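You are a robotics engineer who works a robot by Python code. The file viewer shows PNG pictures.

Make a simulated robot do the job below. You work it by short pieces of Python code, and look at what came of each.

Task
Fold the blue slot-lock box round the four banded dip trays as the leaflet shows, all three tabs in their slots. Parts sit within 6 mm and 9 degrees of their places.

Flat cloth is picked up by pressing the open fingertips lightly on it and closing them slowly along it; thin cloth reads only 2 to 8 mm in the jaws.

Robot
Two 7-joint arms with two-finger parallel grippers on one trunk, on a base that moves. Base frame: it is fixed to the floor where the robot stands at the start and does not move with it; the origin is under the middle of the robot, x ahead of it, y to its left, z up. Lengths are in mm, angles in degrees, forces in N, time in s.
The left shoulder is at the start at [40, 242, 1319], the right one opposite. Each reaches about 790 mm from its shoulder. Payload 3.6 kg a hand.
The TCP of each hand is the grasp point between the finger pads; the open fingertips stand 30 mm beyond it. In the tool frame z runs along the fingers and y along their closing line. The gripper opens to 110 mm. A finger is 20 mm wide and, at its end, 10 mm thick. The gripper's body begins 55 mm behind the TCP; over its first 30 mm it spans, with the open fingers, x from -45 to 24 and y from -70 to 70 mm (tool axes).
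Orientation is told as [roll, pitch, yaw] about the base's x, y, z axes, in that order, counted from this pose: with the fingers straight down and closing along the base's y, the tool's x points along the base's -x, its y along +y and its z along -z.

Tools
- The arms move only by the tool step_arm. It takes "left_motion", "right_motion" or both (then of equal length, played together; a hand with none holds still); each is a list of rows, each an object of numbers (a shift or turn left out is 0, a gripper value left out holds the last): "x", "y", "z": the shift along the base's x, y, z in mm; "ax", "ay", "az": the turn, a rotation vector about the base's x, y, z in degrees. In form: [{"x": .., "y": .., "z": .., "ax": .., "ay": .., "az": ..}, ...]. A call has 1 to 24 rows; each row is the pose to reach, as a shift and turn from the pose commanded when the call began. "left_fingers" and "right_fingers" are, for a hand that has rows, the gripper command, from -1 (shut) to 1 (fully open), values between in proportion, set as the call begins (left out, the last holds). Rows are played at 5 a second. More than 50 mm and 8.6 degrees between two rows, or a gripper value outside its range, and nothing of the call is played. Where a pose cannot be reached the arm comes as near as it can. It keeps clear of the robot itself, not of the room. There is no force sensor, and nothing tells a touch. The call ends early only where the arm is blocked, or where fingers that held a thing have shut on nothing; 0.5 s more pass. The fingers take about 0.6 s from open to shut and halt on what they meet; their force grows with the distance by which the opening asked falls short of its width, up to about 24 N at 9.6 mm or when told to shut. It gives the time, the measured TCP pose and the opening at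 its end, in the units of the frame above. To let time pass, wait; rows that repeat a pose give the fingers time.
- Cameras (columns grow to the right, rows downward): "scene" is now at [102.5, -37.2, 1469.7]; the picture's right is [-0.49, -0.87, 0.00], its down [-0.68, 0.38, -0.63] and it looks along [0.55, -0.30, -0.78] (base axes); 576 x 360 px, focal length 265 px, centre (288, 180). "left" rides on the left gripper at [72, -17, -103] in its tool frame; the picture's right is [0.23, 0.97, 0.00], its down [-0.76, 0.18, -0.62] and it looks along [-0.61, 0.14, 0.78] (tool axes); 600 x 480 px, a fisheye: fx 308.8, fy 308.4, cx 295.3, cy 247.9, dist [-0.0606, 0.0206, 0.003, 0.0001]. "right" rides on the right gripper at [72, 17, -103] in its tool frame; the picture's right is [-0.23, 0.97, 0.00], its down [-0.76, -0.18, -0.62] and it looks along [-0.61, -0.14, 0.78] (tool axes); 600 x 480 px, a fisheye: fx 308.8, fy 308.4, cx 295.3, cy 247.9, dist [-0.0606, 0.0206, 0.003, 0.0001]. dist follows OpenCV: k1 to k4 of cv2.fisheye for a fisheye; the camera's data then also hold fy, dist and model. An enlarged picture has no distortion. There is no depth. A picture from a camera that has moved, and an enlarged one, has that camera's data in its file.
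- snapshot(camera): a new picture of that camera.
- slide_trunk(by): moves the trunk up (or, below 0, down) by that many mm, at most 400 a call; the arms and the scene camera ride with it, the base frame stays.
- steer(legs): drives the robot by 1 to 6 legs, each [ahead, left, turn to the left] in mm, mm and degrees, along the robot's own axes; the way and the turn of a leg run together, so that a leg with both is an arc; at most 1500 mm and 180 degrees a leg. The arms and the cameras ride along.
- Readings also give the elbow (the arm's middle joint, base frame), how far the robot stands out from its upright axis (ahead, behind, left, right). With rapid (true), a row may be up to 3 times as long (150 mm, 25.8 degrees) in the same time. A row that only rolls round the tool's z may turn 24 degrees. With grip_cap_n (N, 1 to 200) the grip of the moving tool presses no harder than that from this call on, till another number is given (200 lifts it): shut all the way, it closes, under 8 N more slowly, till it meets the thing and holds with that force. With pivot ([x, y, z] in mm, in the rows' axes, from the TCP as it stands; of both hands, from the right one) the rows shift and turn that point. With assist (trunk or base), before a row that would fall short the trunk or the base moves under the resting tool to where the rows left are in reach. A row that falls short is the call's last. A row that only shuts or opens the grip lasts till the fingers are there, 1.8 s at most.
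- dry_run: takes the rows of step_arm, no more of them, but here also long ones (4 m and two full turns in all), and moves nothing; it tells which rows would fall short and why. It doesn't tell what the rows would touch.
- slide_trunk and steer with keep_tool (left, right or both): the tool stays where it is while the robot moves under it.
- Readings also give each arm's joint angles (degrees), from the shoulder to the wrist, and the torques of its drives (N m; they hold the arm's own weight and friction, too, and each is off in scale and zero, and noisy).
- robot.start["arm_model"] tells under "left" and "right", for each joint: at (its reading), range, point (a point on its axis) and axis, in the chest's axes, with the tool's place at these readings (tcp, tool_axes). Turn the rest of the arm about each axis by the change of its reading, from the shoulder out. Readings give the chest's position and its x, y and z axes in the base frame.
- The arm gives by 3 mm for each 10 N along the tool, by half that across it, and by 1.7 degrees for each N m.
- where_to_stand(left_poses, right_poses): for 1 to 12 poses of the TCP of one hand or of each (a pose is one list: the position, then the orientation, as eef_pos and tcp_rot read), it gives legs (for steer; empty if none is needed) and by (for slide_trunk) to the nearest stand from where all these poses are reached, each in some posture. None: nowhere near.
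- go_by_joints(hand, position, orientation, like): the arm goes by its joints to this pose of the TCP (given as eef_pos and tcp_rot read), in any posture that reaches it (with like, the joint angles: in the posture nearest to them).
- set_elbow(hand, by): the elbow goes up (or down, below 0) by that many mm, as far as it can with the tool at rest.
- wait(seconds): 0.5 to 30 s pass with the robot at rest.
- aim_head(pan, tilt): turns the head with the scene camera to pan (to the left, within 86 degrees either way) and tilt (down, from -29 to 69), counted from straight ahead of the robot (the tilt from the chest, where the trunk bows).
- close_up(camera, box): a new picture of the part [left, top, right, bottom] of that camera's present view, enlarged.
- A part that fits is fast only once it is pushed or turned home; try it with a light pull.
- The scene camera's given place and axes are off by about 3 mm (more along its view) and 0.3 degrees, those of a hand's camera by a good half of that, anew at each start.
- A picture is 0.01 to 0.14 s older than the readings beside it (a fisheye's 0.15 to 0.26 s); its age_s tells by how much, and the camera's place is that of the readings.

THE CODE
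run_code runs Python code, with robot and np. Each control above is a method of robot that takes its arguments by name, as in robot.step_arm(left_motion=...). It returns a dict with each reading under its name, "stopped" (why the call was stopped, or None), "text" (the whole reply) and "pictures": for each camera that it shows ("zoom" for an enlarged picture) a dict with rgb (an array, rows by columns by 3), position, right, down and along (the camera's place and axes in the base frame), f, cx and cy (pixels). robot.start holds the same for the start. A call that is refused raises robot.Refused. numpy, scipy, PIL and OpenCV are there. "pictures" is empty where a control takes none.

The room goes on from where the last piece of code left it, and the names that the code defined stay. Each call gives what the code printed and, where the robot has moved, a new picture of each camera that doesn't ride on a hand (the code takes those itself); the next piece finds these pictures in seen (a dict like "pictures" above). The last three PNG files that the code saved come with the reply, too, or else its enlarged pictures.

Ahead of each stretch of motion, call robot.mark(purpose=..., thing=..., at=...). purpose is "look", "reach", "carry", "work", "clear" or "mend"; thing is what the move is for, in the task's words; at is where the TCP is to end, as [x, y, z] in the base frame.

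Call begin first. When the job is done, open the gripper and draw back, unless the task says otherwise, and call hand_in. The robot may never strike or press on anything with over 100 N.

Request:
begin()

```text
The code runs in /workdir/runs/start0.
time_s: 0.0
left_eef_pos: [345.5, -46.4, 1105.4]
left_tcp_rot: [0.0, 0.0, -0.1]
left_gripper_width: 110.3
left_joint angles: [95.7, 5.3, -96.6, 102.9, 121.9, -100.2, 128.3]
left_joint torques: [9.51, -0.75, 6.25, -0.66, -0.09, 0.42, 0.13]
left_elbow: [352.7, 240.9, 1330.0]
right_eef_pos: [184.7, -678.2, 1203.1]
right_tcp_rot: [-0.1, 0.0, 0.1]
right_gripper_width: 109.8
right_joint angles: [87.3, 30.7, 73.7, 90.3, 40.9, 140.5, 6.3]
right_joint torques: [11.45, 1.52, -8.23, 0.02, 0.07, 0.12, 0.07]
right_elbow: [294.0, -422.6, 1301.7]
trunk travel left (down, up): [-433.0, 330.0]
robot x, y, heading: [0.2, 0.5, -0.1]
stands out: [422.0, 285.0, 306.0, 747.0]
chest position: [19.0, 1.3, 1319.3]
chest axes: [[0.9985, 0.0, -0.0551], [0.0, 1.0, 0.0003], [0.0551, -0.0003, 0.9985]]
head pan, tilt: [-29.0, 51.1]
at 0 s; pictures: scene
```

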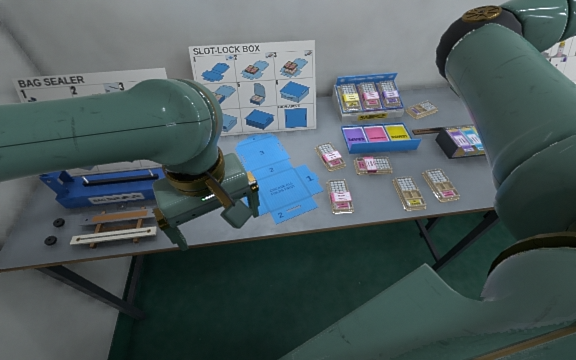

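```python
from PIL import Image
import json
def save(p,name):
    Image.fromarray(np.asarray(p['rgb']).astype(np.uint8)).save(name)
print(robot.start.keys())
print(robot.start['arm_model'])
r=robot.close_up(camera='scene',box=[185,35,325,140]); save(r['pictures']['zoom'],'a.png')
print(r['text'])
print({k:v for k,v in r['pictures']['zoom'].items() if k!='rgb'}, r['pictures']['zoom']['rgb'].shape)
r=robot.close_up(camera='scene',box=[220,125,360,230]); save(r['pictures']['zoom'],'b.png')
r=robot.close_up(camera='scene',box=[300,70,500,225]); save(r['pictures']['zoom'],'c.png')
```

```text
dict_keys(['stopped', 'text', 'time_s', 'left_eef_pos', 'left_tcp_rot', 'left_gripper_width', 'left_joint angles', 'left_joint torques', 'left_elbow', 'right_eef_pos', 'right_tcp_rot', 'right_gripper_width', 'right_joint angles', 'right_joint torques', 'right_elbow', 'trunk travel left (down, up)', 'robot x, y, heading', 'stands out', 'chest position', 'chest axes', 'head pan, tilt', 'pictures', 'arm_model'])
{'left': {'at': [95.66, 5.31, -96.58, 102.89, 121.93, -100.19, 128.27], 'range': [[-66.0, 170.0], [-23.0, 147.0], [-147.0, 147.0], [2.0, 144.0], [-164.0, 164.0], [-164.0, 164.0], [-172.0, 172.0]], 'point': [[19.5, 174.0, 0.2], [19.5, 242.0, 0.2], [112.2, 250.7, 9.4], [331.6, 242.1, 27.9], [349.3, 147.5, 18.6], [325.6, -45.4, -5.7], [328.7, -45.4, -60.6]], 'axis': [[0.0, -1.0, 0.0003], [-0.0991, 0.0003, 0.9951], [-0.9908, -0.0925, -0.0986], [0.0879, 0.1139, -0.9896], [0.1207, 0.9849, 0.124], [-0.7065, 0.5363, 0.4618], [-0.0551, 0.0003, 0.9985]], 'slides': [False, False, False, False, False, False, False], 'tcp': [336.1, -45.4, -195.4], 'tool_axes': [[-0.9985, -0.0003, -0.0551], [-0.0003, 1.0, -0.0003], [0.0551, -0.0003, -0.9985]]}, 'right': {'at': [87.33, 30.72, 73.74, 90.3, 40.87,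 140.49, 6.26], 'range': [[-66.0, 170.0], [-23.0, 147.0], [-147.0, 147.0], [2.0, 144.0], [-164.0, 164.0], [-164.0, 164.0], [-172.0, 172.0]], 'point': [[19.5, -173.3, 0.3], [19.4, -241.4, 0.3], [99.8, -289.2, -3.4], [273.5, -424.8, -3.2], [254.1, -515.7, 23.6], [159.8, -676.7, 82.9], [162.8, -676.8, 27.9]], 'axis': [[0.0, -1.0, 0.0003], [-0.0462, -0.0003, -0.9989], [0.8587, -0.5109, -0.0395], [-0.1872, -0.2409, -0.9523], [-0.4815, -0.8225, 0.3027], [0.1217, -0.8611, -0.4937], [0.0551, -0.0006, -0.9985]], 'slides': [False, False, False, False, False, False, False], 'tcp': [170.2, -676.8, -106.9], 'tool_axes': [[-0.9985, 0.0, -0.0551], [0.0001, 1.0, -0.0006], [0.0551, -0.0006, -0.9985]]}}
3.43 times; it has an f, cx and cy of its own
{'position': array([ 102.5,  -37.2, 1469.7]), 'right': array([-0.4851, -0.8744,  0.    ]), 'down': array([-0.681 ,  0.3779, -0.6272]), 'along': array([ 0.5485, -0.3043, -0.7789]), 'f': 907.2, 'cx': 401.1, 'cy': 497.1, 'age_s': 0.03} (360, 576, 3)
at 0 s; pictures: a.png, b.png, c.png
```

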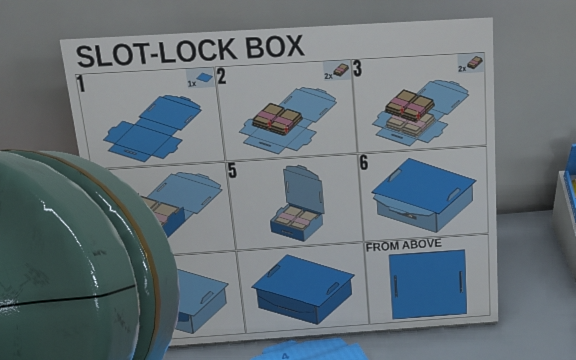

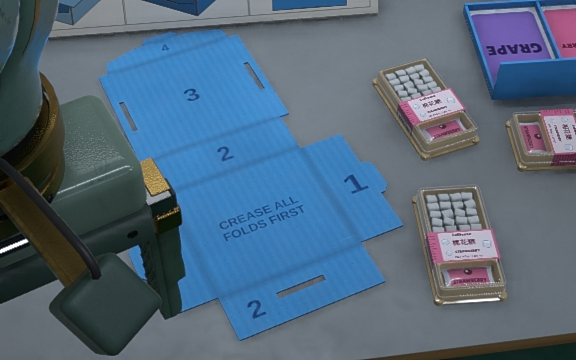

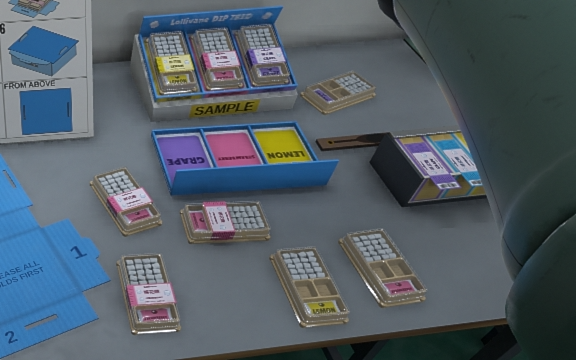

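```python
def zoom(cam,box,name=None):
    r=robot.close_up(camera=cam,box=list(box)); p=r['pictures']['zoom']
    if name: save(p,name)
    return p
def snap(cam,name=None):
    r=robot.snapshot(camera=cam); p=r['pictures'][cam]
    if name: save(p,name)
    return p
def mont(ps,name,cols=2,scale=1):
    ims=[Image.fromarray(np.asarray(p['rgb'] if isinstance(p,dict) else p).astype(np.uint8)) for p in ps]
    if scale!=1: ims=[i.resize((int(i.width*scale),int(i.height*scale)),Image.LANCZOS) for i in ims]
    w=max(i.width for i in ims);h=max(i.height for i in ims)
    rows=(len(ims)+cols-1)//cols
    M=Image.new('RGB',(w*cols,h*rows))
    for k,i in enumerate(ims): M.paste(i,((k%cols)*w,(k//cols)*h))
    M.save(name)
ps=[zoom('scene',b) for b in ([192,48,256,88],[250,46,318,86],[215,76,283,116],[262,72,322,110],[215,100,279,138],[262,98,322,136])]
mont(ps,'a.png',2,1.4)
pl=snap('left','b.png'); pr=snap('right','c.png')
print({k:v for k,v in pl.items() if k!='rgb'})
```

```text
{'position': array([ 274. ,  -63.8, 1209.8]), 'right': array([-2.284e-01,  9.736e-01,  4.000e-04]), 'down': array([0.7615, 0.1784, 0.6232]), 'along': array([ 0.6066,  0.1426, -0.7822]), 'f': 308.8, 'cx': 295.3, 'cy': 247.9, 'fy': 308.4, 'dist': array([-0.0606,  0.0206,  0.003 ,  0.0001]), 'model': 'fisheye', 'age_s': 0.226}
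at 0 s; pictures: a.png, b.png, c.png
```

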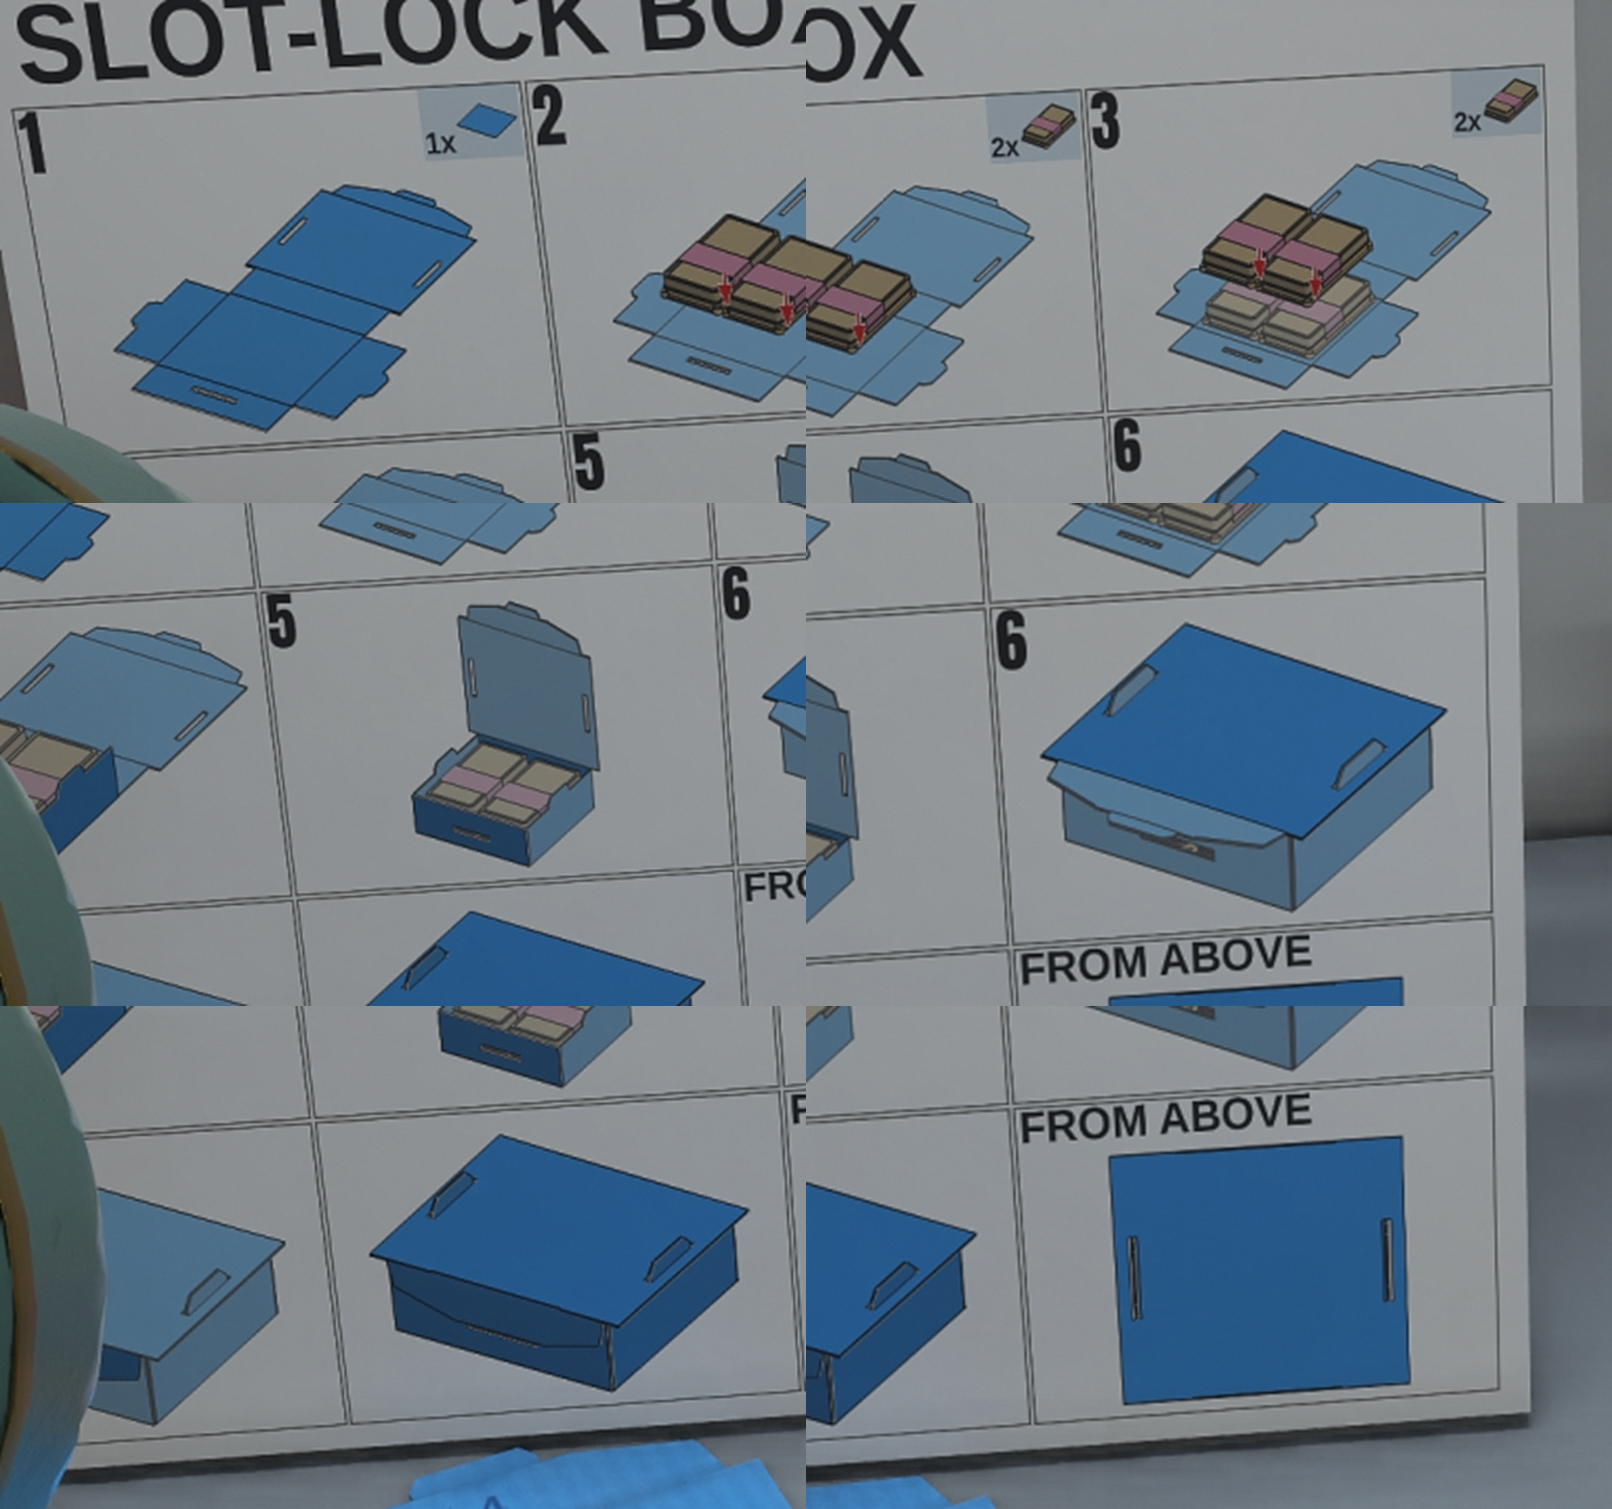

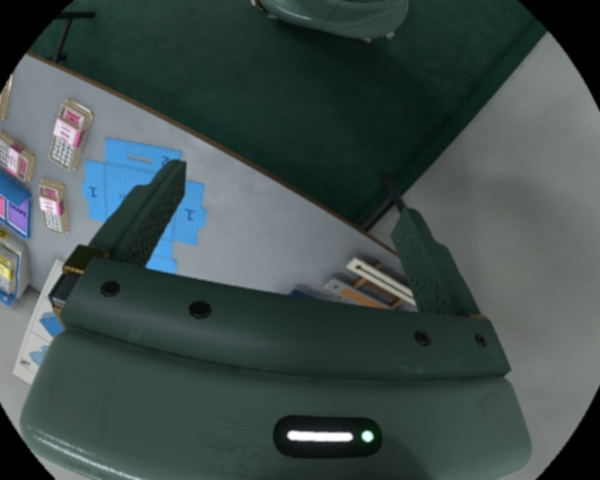

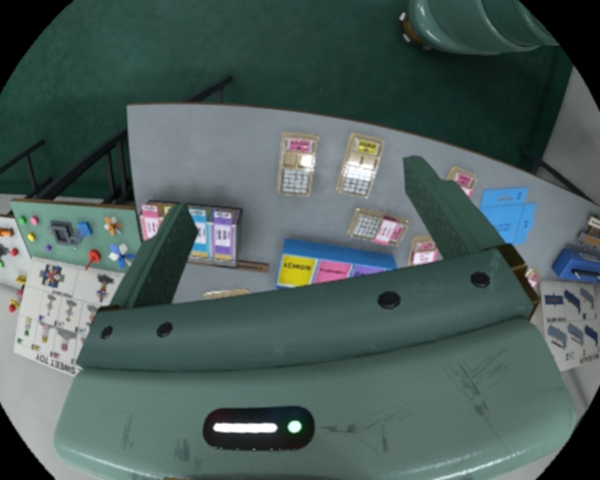

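```python
import cv2
from scipy.spatial.transform import Rotation as Rot
def ray(p,u,v):
    if p.get('model')=='fisheye':
        K=np.array([[p['f'],0,p['cx']],[0,p['fy'],p['cy']],[0,0,1.]])
        x,y=cv2.fisheye.undistortPoints(np.array([[[u,v]]],float),K,np.array(p['dist'],float))[0,0]
    else:
        x=(u-p['cx'])/p['f'];y=(v-p['cy'])/p.get('fy',p['f'])
    d=x*np.array(p['right'])+y*np.array(p['down'])+np.array(p['along'])
    return np.array(p['position'],float),d/np.linalg.norm(d)
def onz(p,u,v,z):
    o,d=ray(p,u,v); return o+d*(z-o[2])/d[2]
def proj(p,P):
    P=np.atleast_2d(np.array(P,float))-np.array(p['position'])
    X=P@np.array(p['right']);Y=P@np.array(p['down']);Z=P@np.array(p['along'])
    if p.get('model')=='fisheye':
        r=np.hypot(X,Y);th=np.arctan2(r,Z);k=p['dist']
        td=th*(1+k[0]*th**2+k[1]*th**4+k[2]*th**6+k[3]*th**8)
        s=td/np.maximum(r,1e-9)
        return np.stack([p['f']*X*s+p['cx'],p['fy']*Y*s+p['cy']],-1)
    return np.stack([p['f']*X/Z+p['cx'],p.get('fy',p['f'])*Y/Z+p['cy']],-1)
def tri(obs):
    A=np.zeros((3,3));b=np.zeros(3);rs=[]
    for p,u,v in obs:
        o,d=ray(p,u,v);M=np.eye(3)-np.outer(d,d);A+=M;b+=M@o;rs.append((o,M))
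    X=np.linalg.solve(A,b)
    return X.round(1),[round(float(np.linalg.norm(M@(X-o))),1) for o,M in rs]
zs=zoom('scene',[255,160,351,228])
zl=zoom('left',[60,120,230,280])
zr=zoom('right',[440,150,570,300])
for z in (zs,zl,zr): print({k:v for k,v in z.items() if k!='rgb'},z['rgb'].shape)
mont([zs],'a.png',1,2);mont([zl],'b.png',1,2);mont([zr],'c.png',1,2)
```

```text
{'position': array([ 102.5,  -37.2, 1469.7]), 'right': array([-0.4851, -0.8744,  0.    ]), 'down': array([-0.681 ,  0.3779, -0.6272]), 'along': array([ 0.5485, -0.3043, -0.7789]), 'f': 1400.8, 'cx': 208.6, 'cy': 105.9, 'age_s': 0.03} (360, 576, 3)
{'position': array([ 274. ,  -63.8, 1209.8]), 'right': array([-2.284e-01,  9.736e-01,  4.000e-04]), 'down': array([0.7615, 0.1784, 0.6232]), 'along': array([ 0.6066,  0.1426, -0.7822]), 'f': 677.2, 'cx': 746.2, 'cy': 456.4, 'age_s': 0.226} (600, 600, 3)
{'position': array([ 113.2, -661.2, 1307.6]), 'right': array([2.272e-01, 9.738e-01, 7.000e-04]), 'down': array([ 0.7613, -0.178 ,  0.6236]), 'along': array([ 0.6074, -0.1413, -0.7818]), 'f': 674.5, 'cx': -347.6, 'cy': 383.0, 'age_s': 0.232} (600, 600, 3)
at 0 s; pictures: a.png, b.png, c.png
```

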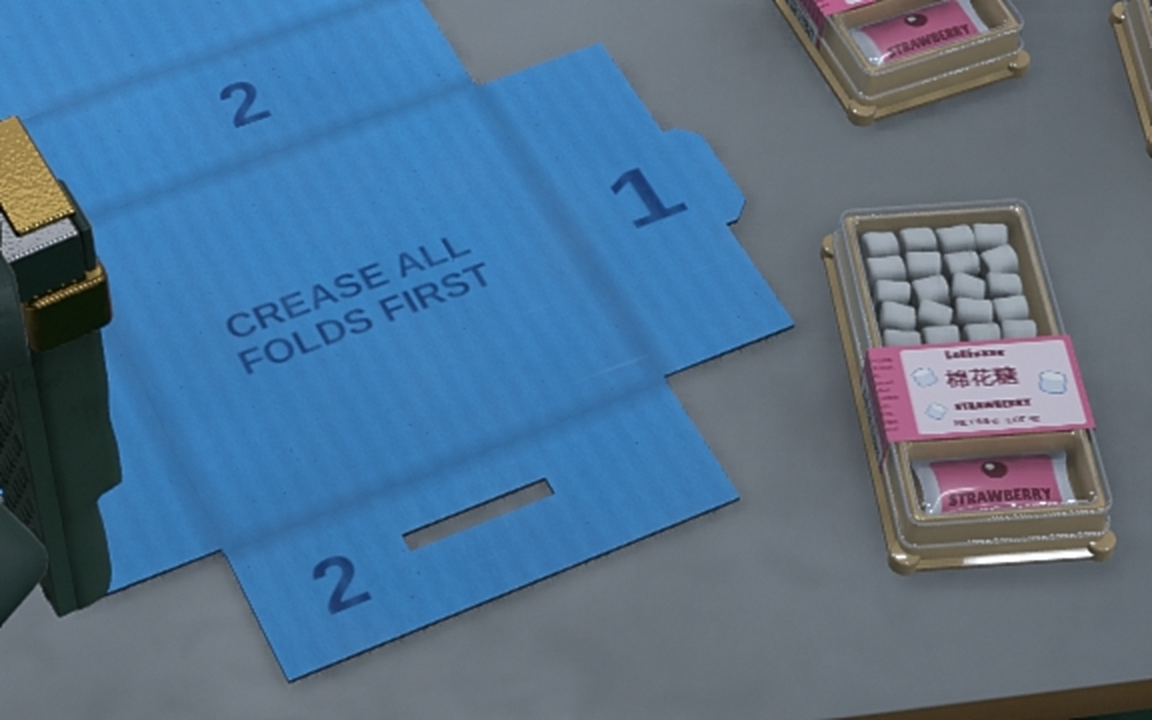

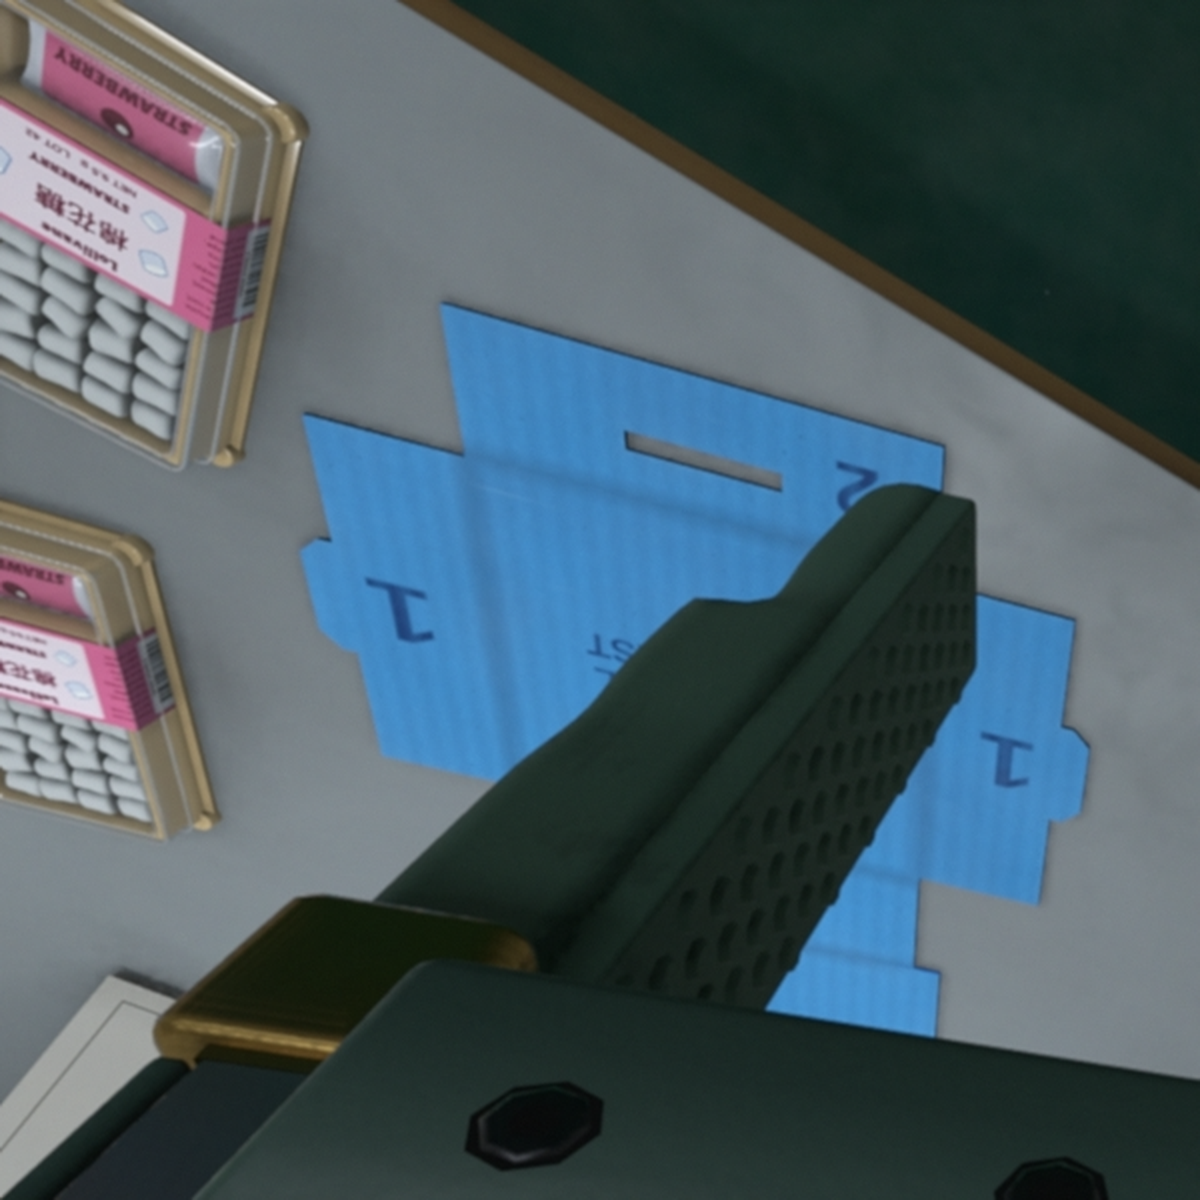

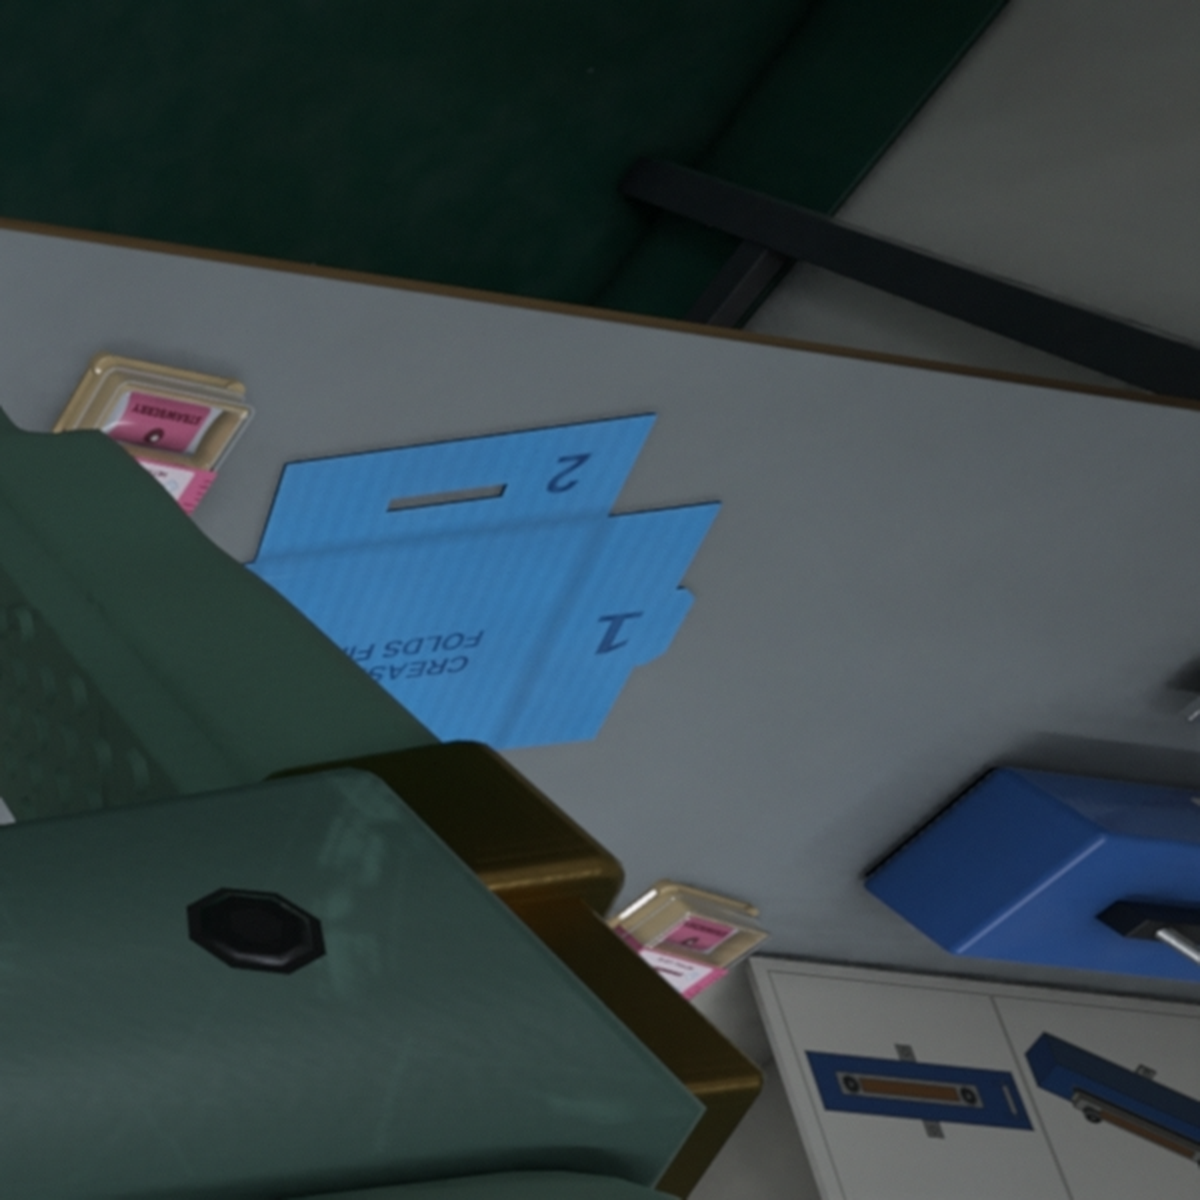

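```python
h=lambda a:(a[0]/2-0.25,a[1]/2-0.25)
for nm,a,b,c in [('FR',(739,497),(441,304),(286,465)),('FL',(289,680),(945,446),(657,414)),('BFR',(665,375),(464,456),(256,564)),('slotR',(553,491),(625,431),(390,499))]:
    print(nm,tri([(zs,*h(a)),(zl,*h(b)),(zr,*h(c))]),tri([(zl,*h(b)),(zr,*h(c))]),tri([(zs,*h(a)),(zr,*h(c))]))
def tiles(cam,box,n=(2,2)):
    xs=np.linspace(box[0],box[2],n[0]+1);ys=np.linspace(box[1],box[3],n[1]+1)
    return [zoom(cam,[int(xs[i]),int(ys[j]),int(xs[i+1]),int(ys[j+1])]) for i in range(n[0]) for j in range(n[1])]
def ortho(ps,O,U,V,ur,vr,s=2,grid=50,name=None):
    # picture right = U, up = V
    O=np.array(O,float);U=np.array(U,float);V=np.array(V,float)
    us=np.arange(ur[0],ur[1],1/s);vs=np.arange(vr[1],vr[0],-1/s)
    uu,vv=np.meshgrid(us,vs);P=O+uu[...,None]*U+vv[...,None]*V
    out=np.zeros(uu.shape+(3,),np.uint8)
    if isinstance(ps,dict): ps=[ps]
    for p in ps:
        q=proj(p,P.reshape(-1,3)).reshape(uu.shape+(2,)).astype(np.float32)
        H,W=p['rgb'].shape[:2]
        m=(q[...,0]>=0)&(q[...,0]<W-1)&(q[...,1]>=0)&(q[...,1]<H-1)
        im=cv2.remap(np.asarray(p['rgb']).astype(np.uint8),q[...,0],q[...,1],cv2.INTER_CUBIC)
        out[m]=im[m]
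    if grid:
        ov=out.copy()
        for u in np.arange(np.ceil(ur[0]/grid)*grid,ur[1],grid):
            x=int(round((u-ur[0])*s));cv2.line(ov,(x,0),(x,out.shape[0]),(255,255,0),1)
        for v in np.arange(np.ceil(vr[0]/grid)*grid,vr[1],grid):
            y=int(round((vr[1]-v)*s));cv2.line(ov,(0,y),(out.shape[1],y),(255,255,0),1)
        out=cv2.addWeighted(out,.7,ov,.3,0)
        for u in np.arange(np.ceil(ur[0]/grid)*grid,ur[1],grid):
            cv2.putText(out,str(int(u)),(int(round((u-ur[0])*s))+2,12),0,.4,(255,255,0),1)
        for v in np.arange(np.ceil(vr[0]/grid)*grid,vr[1],grid):
            cv2.putText(out,str(int(v)),(2,int(round((vr[1]-v)*s))-2),0,.4,(255,255,0),1)
    if name: Image.fromarray(out).save(name)
    return out
sc0=snap('scene')
T0=tiles('scene',[215,110,470,235],(3,3))
```

```text
FR (array([ 441.7, -328.7,  802.3]), [3.3, 1.6, 1.8]) (array([ 442.9, -329.1,  803.4]), [0.1, 0.1]) (array([ 441.3, -328.4,  801.6]), [2.6, 2.6])
FL (array([ 451.1, -190.5,  802.5]), [3.3, 1.3, 2.1]) (array([ 452.1, -191.3,  803.9]), [0.5, 0.5]) (array([ 451.1, -189.8,  801.5]), [2.6, 2.6])
BFR (array([ 487. , -332.2,  803.4]), [3.1, 1.0, 2.2]) (array([ 488.2, -332.5,  804.3]), [0.6, 0.6]) (array([ 486.6, -332.1,  803.1]), [2.6, 2.6])
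slotR (array([ 468.1, -283.6,  802.5]), [2.8, 1.3, 1.5]) (array([ 469. , -284.2,  803.6]), [0.1, 0.1]) (array([ 468. , -283.2,  801.6]), [2.1, 2.1])
at 0 s; pictures: 023_zoom.png, 024_zoom.png, 025_zoom.png
```

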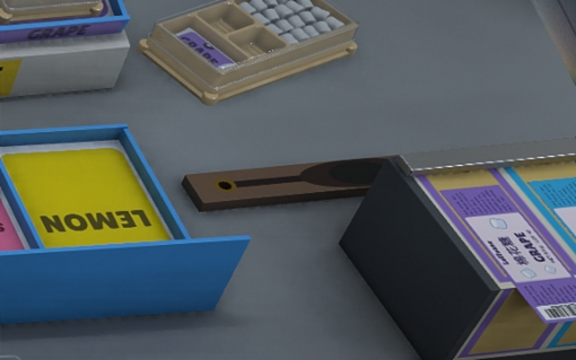

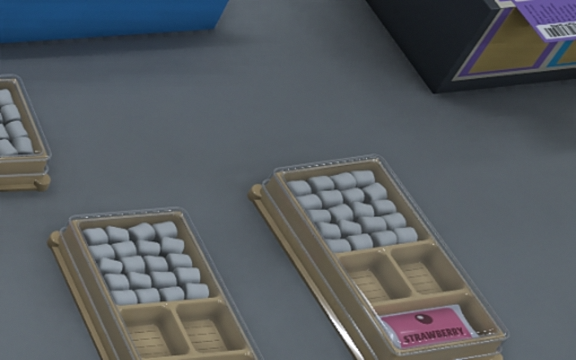

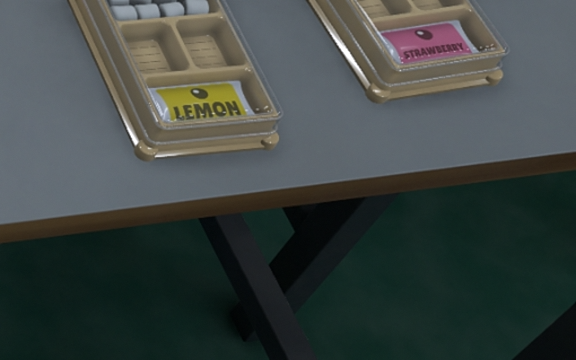

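```python
ortho([sc0]+T0,[0,0,803],[0,-1,0],[1,0,0],(-400,1100),(0,1200),1,100,'a.png')
ortho([sc0]+T0,[0,0,803],[0,-1,0],[1,0,0],(120,680),(350,880),2.5,50,'b.png')
ortho([pr,zr],[0,0,803],[0,-1,0],[1,0,0],(-400,1100),(0,1200),1,100,'c.png')
```

```text
at 0 s; pictures: a.png, b.png, c.png
```

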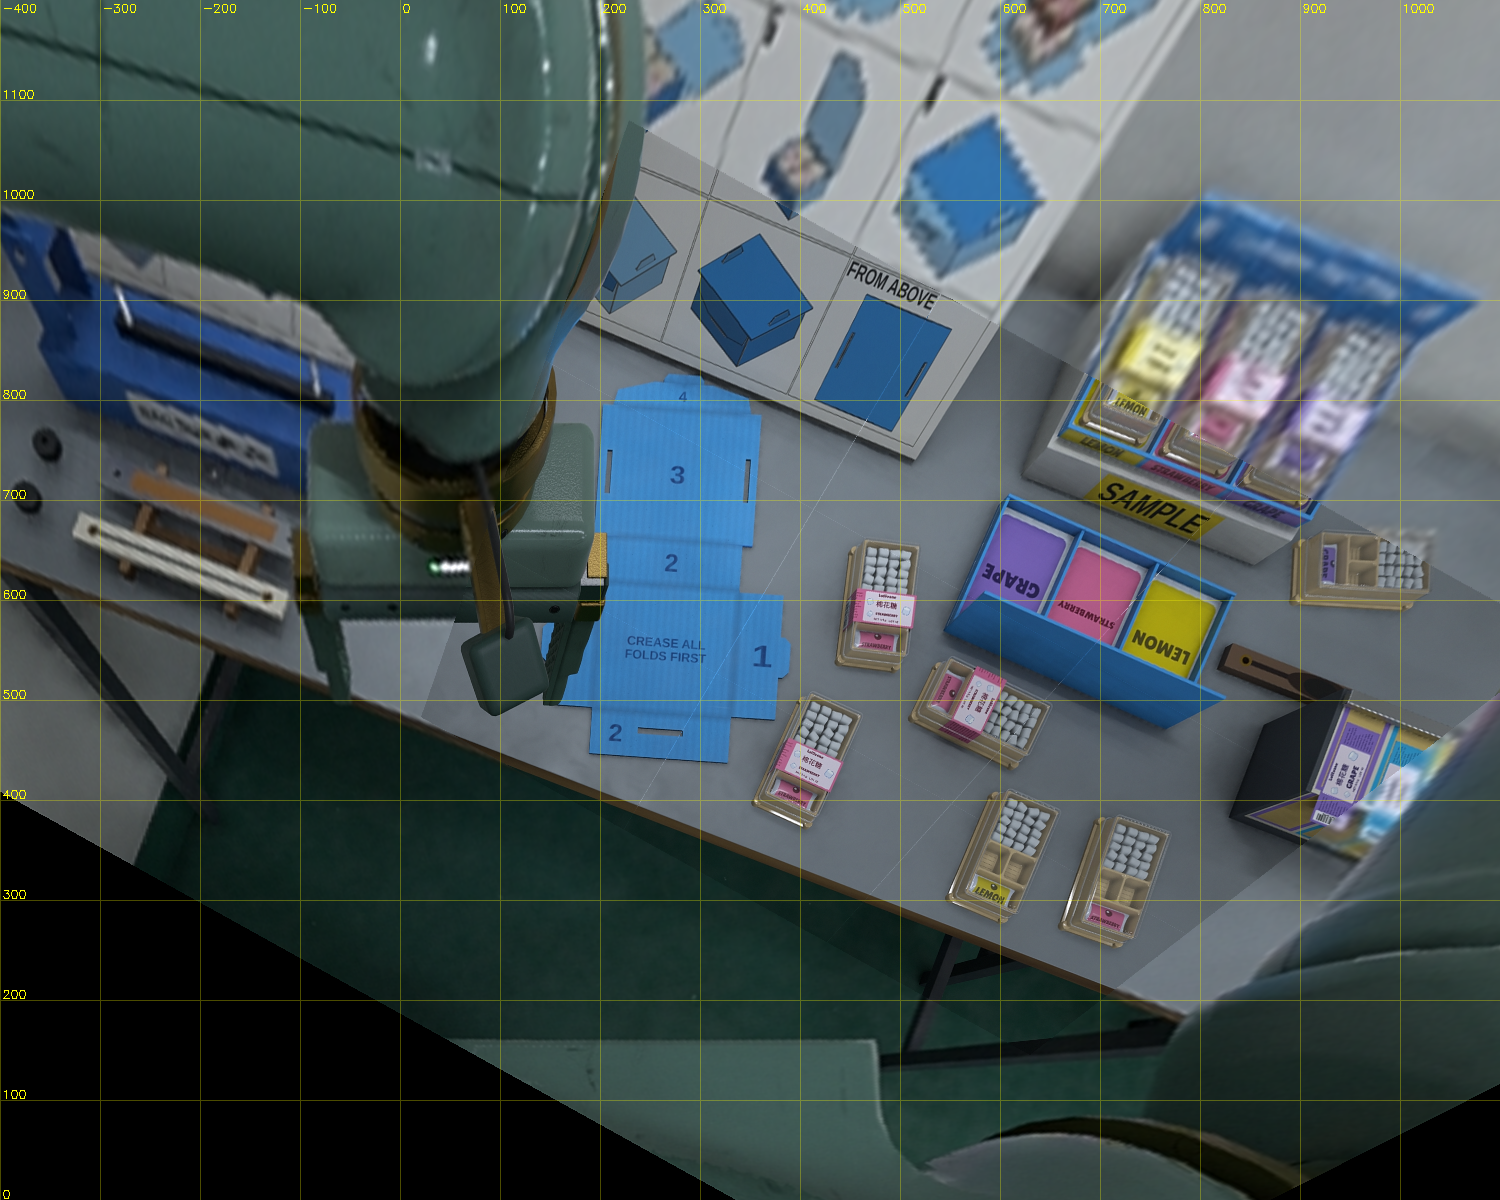

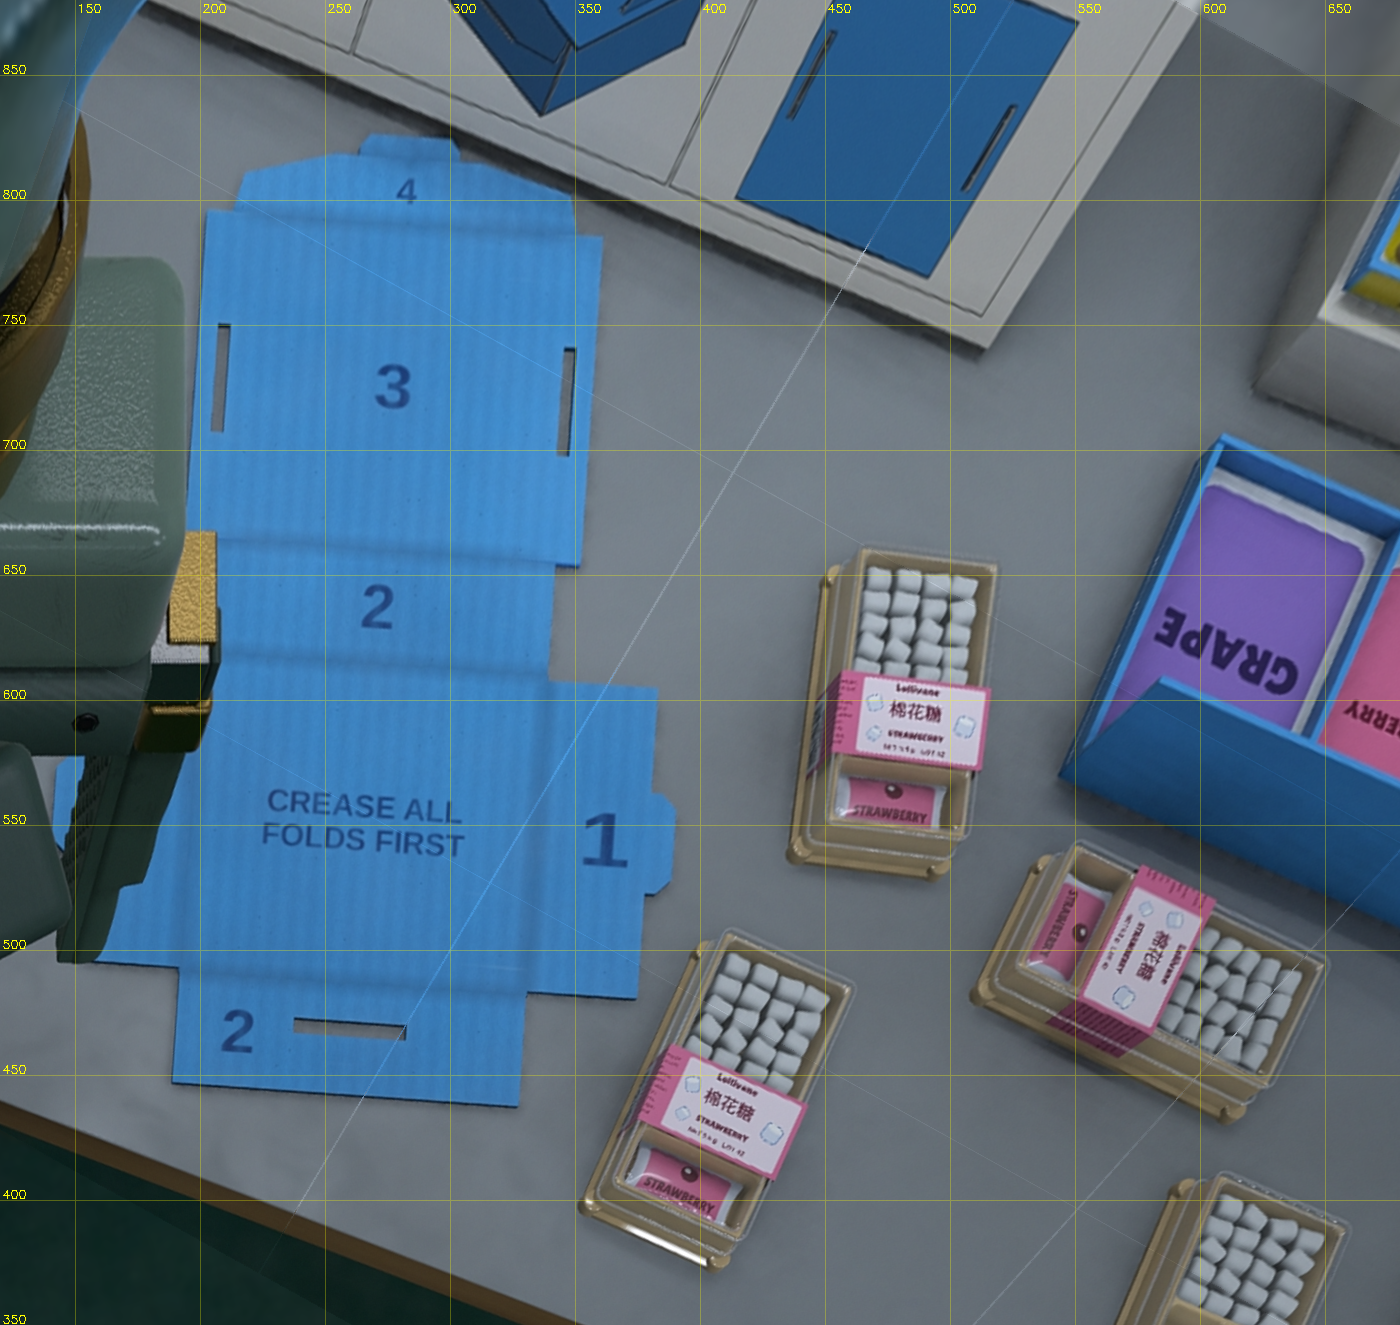

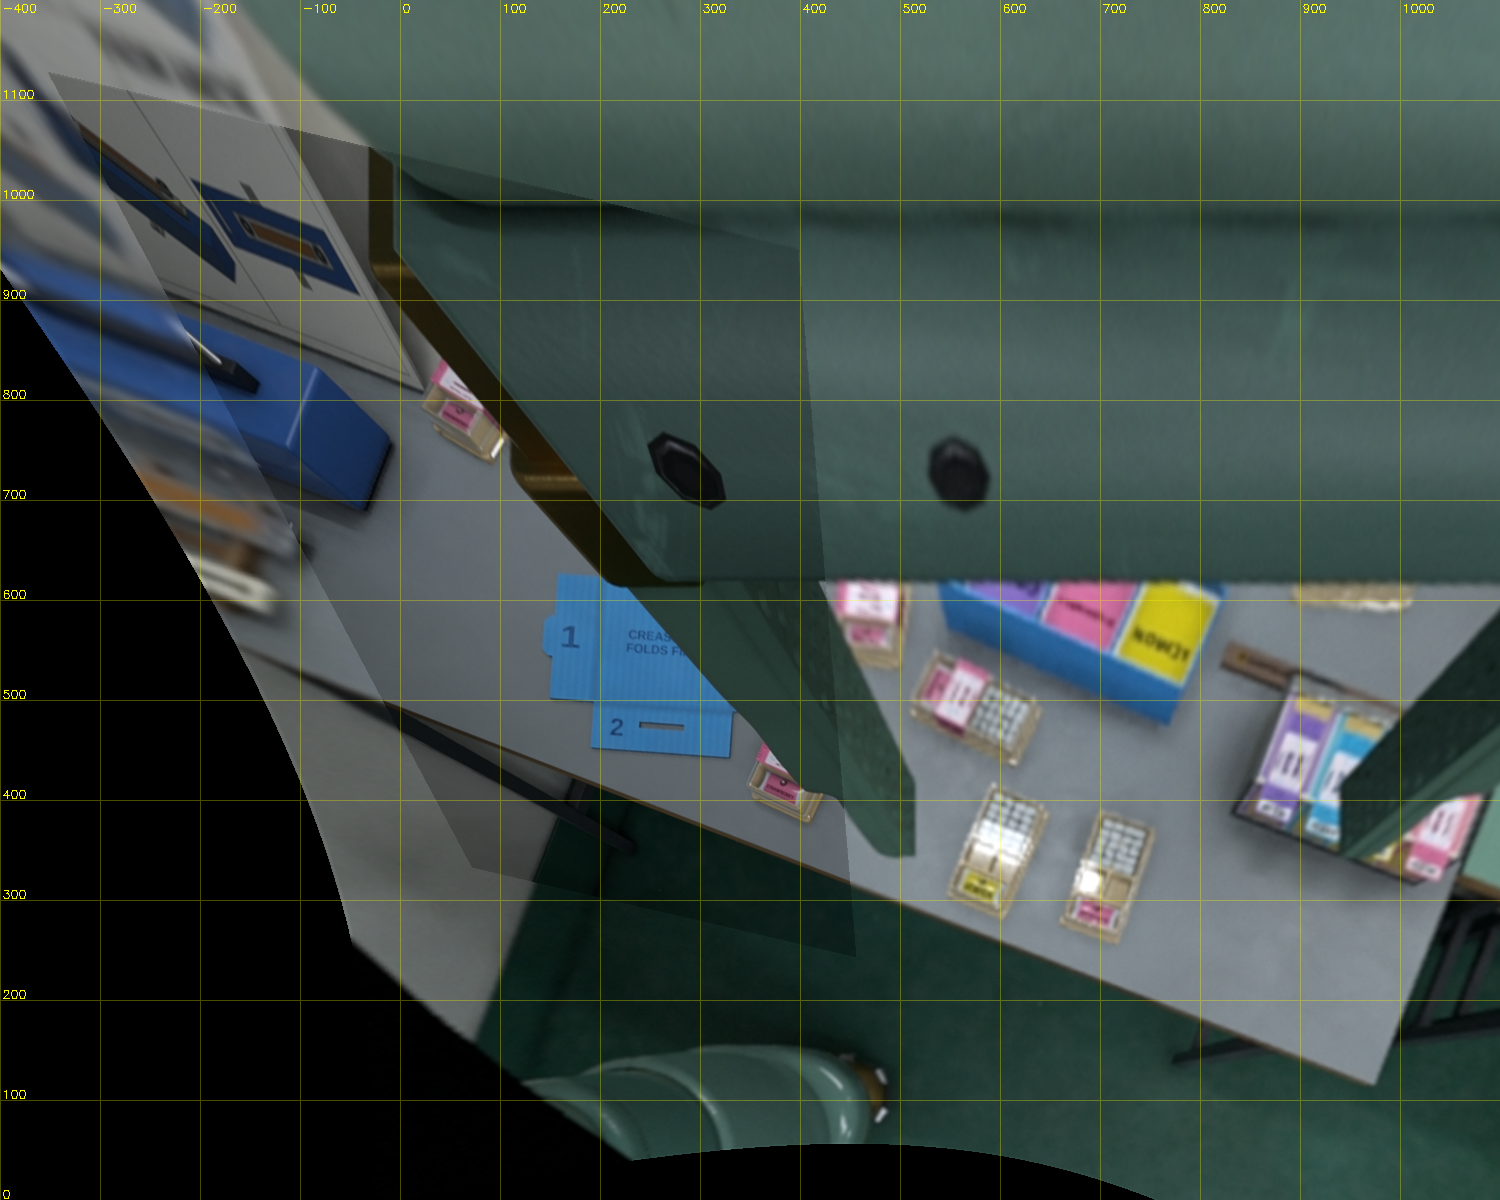

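```python
import time
mont([zoom('scene',[140,205,220,255]),zoom('scene',[215,175,295,225]),zoom('scene',[305,172,375,216]),zoom('scene',[340,145,410,189])],'a.png',2,1.4)
mont([zoom('left',[370,190,490,310]),zoom('left',[100,150,200,250]),zoom('right',[110,195,220,305]),zoom('right',[390,145,500,255])],'b.png',2,1.2)
mont([zoom('left',[25,90,115,180]),zoom('left',[10,160,100,250]),zoom('right',[335,185,425,275]),zoom('right',[270,120,390,210])],'c.png',2,1.2)
```

```text
at 0 s; pictures: a.png, b.png, c.png
```

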